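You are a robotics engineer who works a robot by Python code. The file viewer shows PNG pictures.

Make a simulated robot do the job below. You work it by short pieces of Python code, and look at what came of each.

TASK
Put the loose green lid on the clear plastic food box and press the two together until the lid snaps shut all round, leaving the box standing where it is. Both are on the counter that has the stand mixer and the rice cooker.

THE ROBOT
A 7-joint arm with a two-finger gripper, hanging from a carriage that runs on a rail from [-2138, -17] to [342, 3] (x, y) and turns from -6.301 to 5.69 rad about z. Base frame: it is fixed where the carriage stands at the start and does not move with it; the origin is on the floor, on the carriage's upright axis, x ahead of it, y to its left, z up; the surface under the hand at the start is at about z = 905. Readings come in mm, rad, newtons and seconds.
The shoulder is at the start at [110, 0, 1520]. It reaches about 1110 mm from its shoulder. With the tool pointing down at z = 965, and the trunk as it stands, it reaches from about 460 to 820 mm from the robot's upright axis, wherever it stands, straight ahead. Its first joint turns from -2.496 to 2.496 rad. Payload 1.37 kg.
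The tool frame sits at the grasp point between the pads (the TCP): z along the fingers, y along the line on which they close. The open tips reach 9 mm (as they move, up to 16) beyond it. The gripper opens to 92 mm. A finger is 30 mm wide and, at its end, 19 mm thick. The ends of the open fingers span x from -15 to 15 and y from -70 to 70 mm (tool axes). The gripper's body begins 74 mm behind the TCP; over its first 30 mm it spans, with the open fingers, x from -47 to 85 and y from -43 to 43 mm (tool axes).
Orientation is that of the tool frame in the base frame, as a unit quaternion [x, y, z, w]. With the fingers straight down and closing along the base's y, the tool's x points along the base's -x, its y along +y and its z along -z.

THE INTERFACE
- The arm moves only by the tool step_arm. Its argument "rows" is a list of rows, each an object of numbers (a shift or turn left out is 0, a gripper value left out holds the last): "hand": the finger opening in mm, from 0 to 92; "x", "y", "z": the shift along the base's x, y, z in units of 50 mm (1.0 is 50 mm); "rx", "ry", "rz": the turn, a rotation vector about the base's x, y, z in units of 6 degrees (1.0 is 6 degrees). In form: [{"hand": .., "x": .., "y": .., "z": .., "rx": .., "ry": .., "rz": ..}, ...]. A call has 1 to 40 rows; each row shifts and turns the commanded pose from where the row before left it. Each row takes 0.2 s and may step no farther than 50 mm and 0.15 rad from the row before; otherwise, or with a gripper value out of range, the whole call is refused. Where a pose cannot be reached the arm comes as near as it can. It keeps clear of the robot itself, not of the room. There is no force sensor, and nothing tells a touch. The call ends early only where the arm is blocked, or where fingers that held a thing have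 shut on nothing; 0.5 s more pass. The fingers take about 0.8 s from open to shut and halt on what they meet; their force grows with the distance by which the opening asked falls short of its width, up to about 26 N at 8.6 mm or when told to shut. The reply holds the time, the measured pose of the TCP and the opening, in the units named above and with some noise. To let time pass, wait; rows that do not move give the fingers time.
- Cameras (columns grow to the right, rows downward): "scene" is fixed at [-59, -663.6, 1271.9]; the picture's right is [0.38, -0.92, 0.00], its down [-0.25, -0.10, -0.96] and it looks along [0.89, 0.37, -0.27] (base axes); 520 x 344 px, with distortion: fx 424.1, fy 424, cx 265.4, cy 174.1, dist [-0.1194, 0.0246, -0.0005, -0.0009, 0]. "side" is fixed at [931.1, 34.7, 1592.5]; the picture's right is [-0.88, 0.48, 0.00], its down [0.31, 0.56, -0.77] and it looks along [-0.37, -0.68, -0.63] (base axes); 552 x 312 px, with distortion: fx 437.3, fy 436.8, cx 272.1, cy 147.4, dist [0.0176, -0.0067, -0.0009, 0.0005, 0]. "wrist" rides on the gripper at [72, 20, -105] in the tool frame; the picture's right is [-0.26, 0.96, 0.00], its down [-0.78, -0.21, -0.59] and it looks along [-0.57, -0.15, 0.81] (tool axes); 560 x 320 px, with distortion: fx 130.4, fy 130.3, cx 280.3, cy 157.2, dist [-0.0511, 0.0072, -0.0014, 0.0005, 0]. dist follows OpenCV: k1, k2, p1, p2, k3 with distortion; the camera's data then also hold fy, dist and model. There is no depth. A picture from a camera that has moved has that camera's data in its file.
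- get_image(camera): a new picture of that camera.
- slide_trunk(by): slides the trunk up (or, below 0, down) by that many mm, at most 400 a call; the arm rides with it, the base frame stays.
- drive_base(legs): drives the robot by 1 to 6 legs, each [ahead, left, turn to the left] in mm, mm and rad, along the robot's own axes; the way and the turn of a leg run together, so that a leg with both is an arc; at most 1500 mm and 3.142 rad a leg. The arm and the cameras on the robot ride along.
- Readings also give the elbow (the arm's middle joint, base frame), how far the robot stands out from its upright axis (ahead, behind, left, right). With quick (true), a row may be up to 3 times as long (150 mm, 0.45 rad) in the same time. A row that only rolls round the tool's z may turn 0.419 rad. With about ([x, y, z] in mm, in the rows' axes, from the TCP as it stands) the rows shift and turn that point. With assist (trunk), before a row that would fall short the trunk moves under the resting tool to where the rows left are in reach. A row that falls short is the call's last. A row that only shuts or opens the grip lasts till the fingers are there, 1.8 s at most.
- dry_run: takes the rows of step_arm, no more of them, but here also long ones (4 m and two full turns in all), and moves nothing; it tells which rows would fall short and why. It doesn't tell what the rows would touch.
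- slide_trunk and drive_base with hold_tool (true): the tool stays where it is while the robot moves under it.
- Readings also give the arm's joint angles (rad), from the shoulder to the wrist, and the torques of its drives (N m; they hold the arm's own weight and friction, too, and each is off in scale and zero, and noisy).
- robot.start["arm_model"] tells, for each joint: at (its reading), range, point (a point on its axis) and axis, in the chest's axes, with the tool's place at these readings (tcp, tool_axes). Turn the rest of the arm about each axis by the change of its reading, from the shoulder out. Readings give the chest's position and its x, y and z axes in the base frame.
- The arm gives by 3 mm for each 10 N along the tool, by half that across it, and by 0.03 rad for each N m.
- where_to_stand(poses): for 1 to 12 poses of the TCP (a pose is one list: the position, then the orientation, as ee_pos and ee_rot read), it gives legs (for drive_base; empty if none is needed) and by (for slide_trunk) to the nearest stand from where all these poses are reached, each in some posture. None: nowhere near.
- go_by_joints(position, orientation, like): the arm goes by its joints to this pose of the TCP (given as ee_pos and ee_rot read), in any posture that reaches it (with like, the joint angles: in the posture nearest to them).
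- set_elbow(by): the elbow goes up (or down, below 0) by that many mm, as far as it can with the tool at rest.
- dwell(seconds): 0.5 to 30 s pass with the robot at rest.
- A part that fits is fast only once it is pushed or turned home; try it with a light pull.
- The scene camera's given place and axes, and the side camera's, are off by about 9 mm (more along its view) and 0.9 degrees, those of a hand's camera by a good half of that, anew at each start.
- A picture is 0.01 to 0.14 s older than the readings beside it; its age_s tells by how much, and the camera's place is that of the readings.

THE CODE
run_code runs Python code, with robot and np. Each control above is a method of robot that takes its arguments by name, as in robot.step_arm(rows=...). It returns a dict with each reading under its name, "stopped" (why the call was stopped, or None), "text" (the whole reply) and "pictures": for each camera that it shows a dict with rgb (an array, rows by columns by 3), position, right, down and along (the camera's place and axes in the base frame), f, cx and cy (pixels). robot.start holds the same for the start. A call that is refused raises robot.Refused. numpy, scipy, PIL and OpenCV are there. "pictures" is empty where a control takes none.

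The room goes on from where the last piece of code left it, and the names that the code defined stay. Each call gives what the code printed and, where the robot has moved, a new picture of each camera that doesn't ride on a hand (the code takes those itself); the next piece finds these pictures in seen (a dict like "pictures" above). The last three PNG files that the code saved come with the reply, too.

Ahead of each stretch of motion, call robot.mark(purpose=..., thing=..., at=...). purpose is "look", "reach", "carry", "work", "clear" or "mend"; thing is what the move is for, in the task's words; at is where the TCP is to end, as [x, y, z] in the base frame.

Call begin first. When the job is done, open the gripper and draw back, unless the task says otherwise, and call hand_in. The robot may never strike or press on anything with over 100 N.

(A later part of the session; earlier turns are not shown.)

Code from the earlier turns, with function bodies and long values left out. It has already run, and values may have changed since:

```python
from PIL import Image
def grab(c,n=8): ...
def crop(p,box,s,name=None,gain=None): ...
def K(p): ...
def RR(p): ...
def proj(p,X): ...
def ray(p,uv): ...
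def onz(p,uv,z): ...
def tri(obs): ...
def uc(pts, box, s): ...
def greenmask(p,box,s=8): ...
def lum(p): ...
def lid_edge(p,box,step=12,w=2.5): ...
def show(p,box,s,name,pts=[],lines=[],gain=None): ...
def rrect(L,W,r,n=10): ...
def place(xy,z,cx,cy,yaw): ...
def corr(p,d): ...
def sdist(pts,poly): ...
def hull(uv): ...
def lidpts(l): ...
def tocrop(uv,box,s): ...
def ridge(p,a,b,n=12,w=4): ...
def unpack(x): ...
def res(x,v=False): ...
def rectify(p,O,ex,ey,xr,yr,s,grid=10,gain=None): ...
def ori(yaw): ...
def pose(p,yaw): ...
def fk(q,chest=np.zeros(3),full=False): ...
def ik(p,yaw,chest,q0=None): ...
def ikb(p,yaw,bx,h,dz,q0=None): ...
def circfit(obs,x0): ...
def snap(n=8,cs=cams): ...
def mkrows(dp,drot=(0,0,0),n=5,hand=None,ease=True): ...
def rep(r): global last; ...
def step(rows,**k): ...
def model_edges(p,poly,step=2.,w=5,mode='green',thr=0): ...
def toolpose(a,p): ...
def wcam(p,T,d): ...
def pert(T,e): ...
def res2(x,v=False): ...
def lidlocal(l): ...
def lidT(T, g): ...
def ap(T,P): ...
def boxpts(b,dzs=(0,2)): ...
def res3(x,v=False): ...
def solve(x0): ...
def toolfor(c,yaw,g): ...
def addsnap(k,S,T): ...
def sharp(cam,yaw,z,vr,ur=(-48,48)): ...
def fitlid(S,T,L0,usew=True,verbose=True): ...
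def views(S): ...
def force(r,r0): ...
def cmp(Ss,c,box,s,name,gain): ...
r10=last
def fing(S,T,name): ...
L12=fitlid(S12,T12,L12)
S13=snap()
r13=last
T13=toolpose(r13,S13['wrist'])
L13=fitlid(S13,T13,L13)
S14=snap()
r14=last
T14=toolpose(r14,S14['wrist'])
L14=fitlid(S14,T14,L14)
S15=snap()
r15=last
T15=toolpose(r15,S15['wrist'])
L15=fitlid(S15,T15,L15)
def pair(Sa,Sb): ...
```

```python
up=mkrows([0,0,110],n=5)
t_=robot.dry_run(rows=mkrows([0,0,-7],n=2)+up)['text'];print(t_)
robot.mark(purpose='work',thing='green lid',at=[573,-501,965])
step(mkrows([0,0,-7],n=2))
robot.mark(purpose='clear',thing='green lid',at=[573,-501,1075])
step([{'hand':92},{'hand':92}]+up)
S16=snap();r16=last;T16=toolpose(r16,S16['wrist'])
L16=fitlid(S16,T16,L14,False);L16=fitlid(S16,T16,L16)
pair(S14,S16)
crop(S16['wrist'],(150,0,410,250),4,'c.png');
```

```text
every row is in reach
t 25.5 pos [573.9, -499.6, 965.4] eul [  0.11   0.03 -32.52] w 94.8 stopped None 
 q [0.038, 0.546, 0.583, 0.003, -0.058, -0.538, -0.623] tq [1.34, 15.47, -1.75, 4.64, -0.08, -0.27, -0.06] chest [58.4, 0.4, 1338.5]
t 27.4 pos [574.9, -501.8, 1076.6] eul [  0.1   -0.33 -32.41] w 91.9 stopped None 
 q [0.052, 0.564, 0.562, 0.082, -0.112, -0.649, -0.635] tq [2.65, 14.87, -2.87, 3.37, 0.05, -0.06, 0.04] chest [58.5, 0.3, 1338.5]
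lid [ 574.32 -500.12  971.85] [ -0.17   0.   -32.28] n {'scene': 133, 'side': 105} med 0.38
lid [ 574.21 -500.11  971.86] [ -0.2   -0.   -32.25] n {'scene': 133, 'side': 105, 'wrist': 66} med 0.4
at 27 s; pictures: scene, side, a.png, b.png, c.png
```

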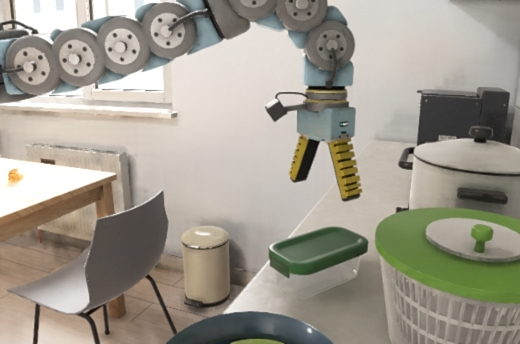

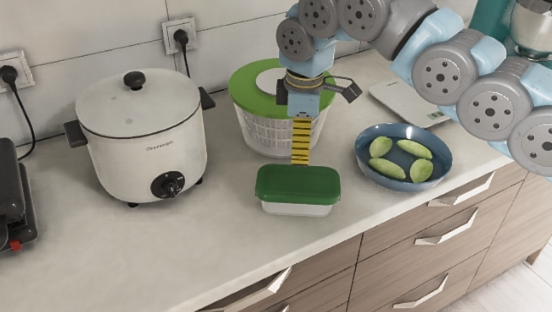

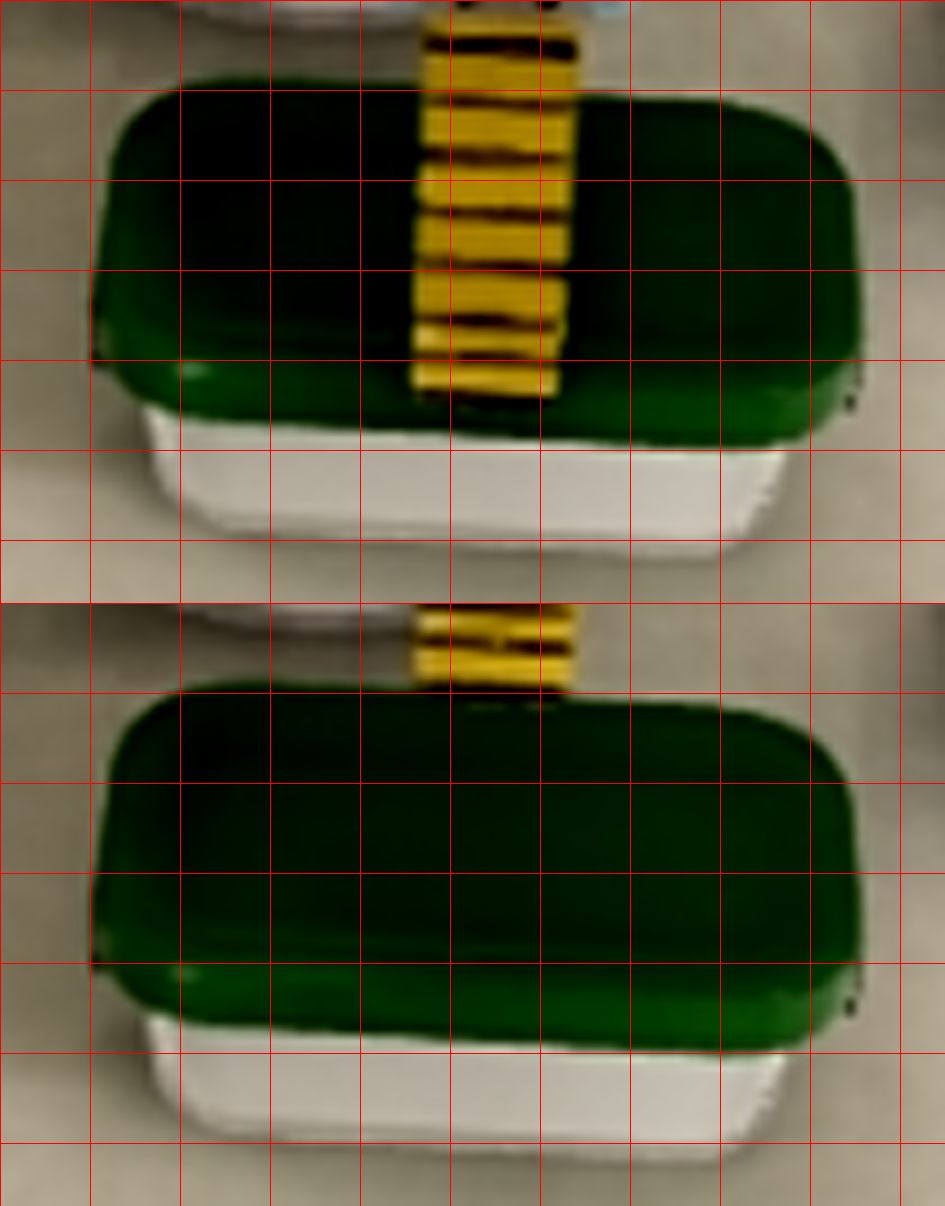

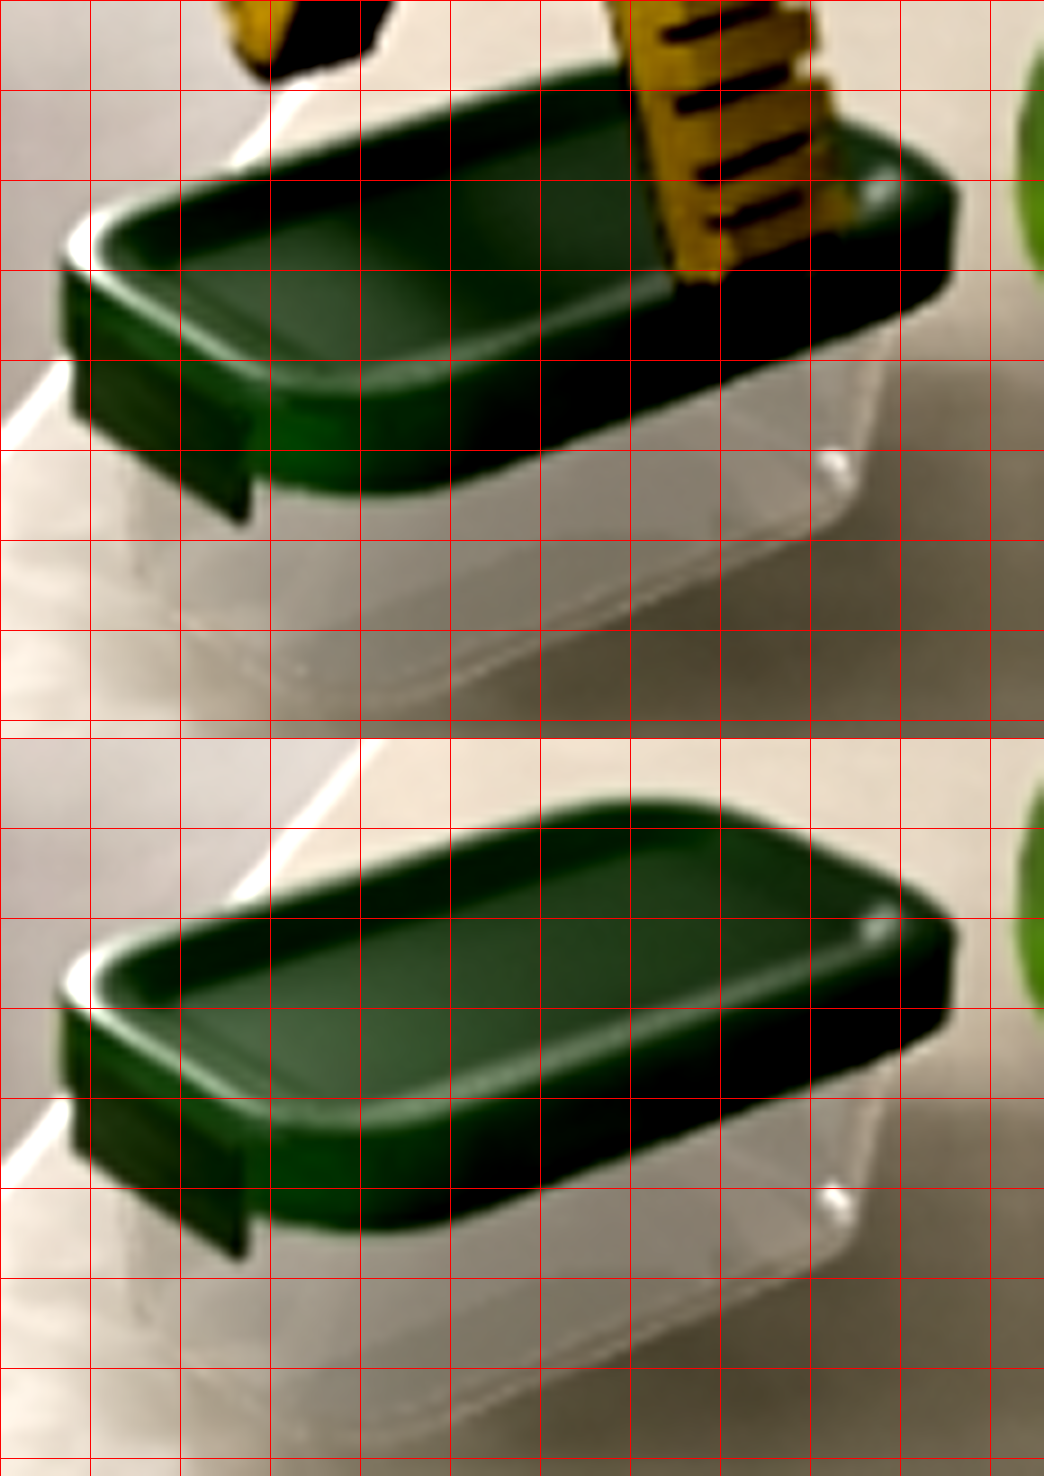

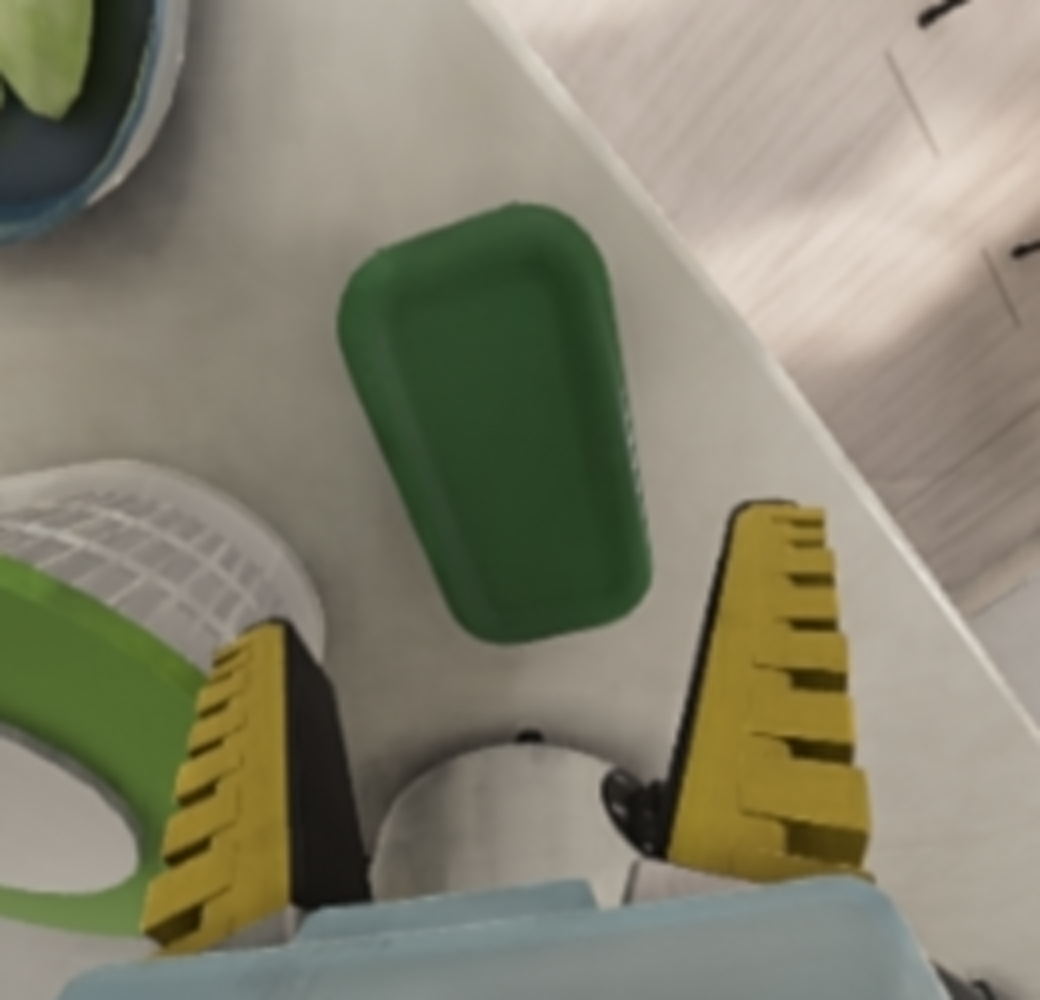

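Request:
hand_in()

```text
Handed in.
```

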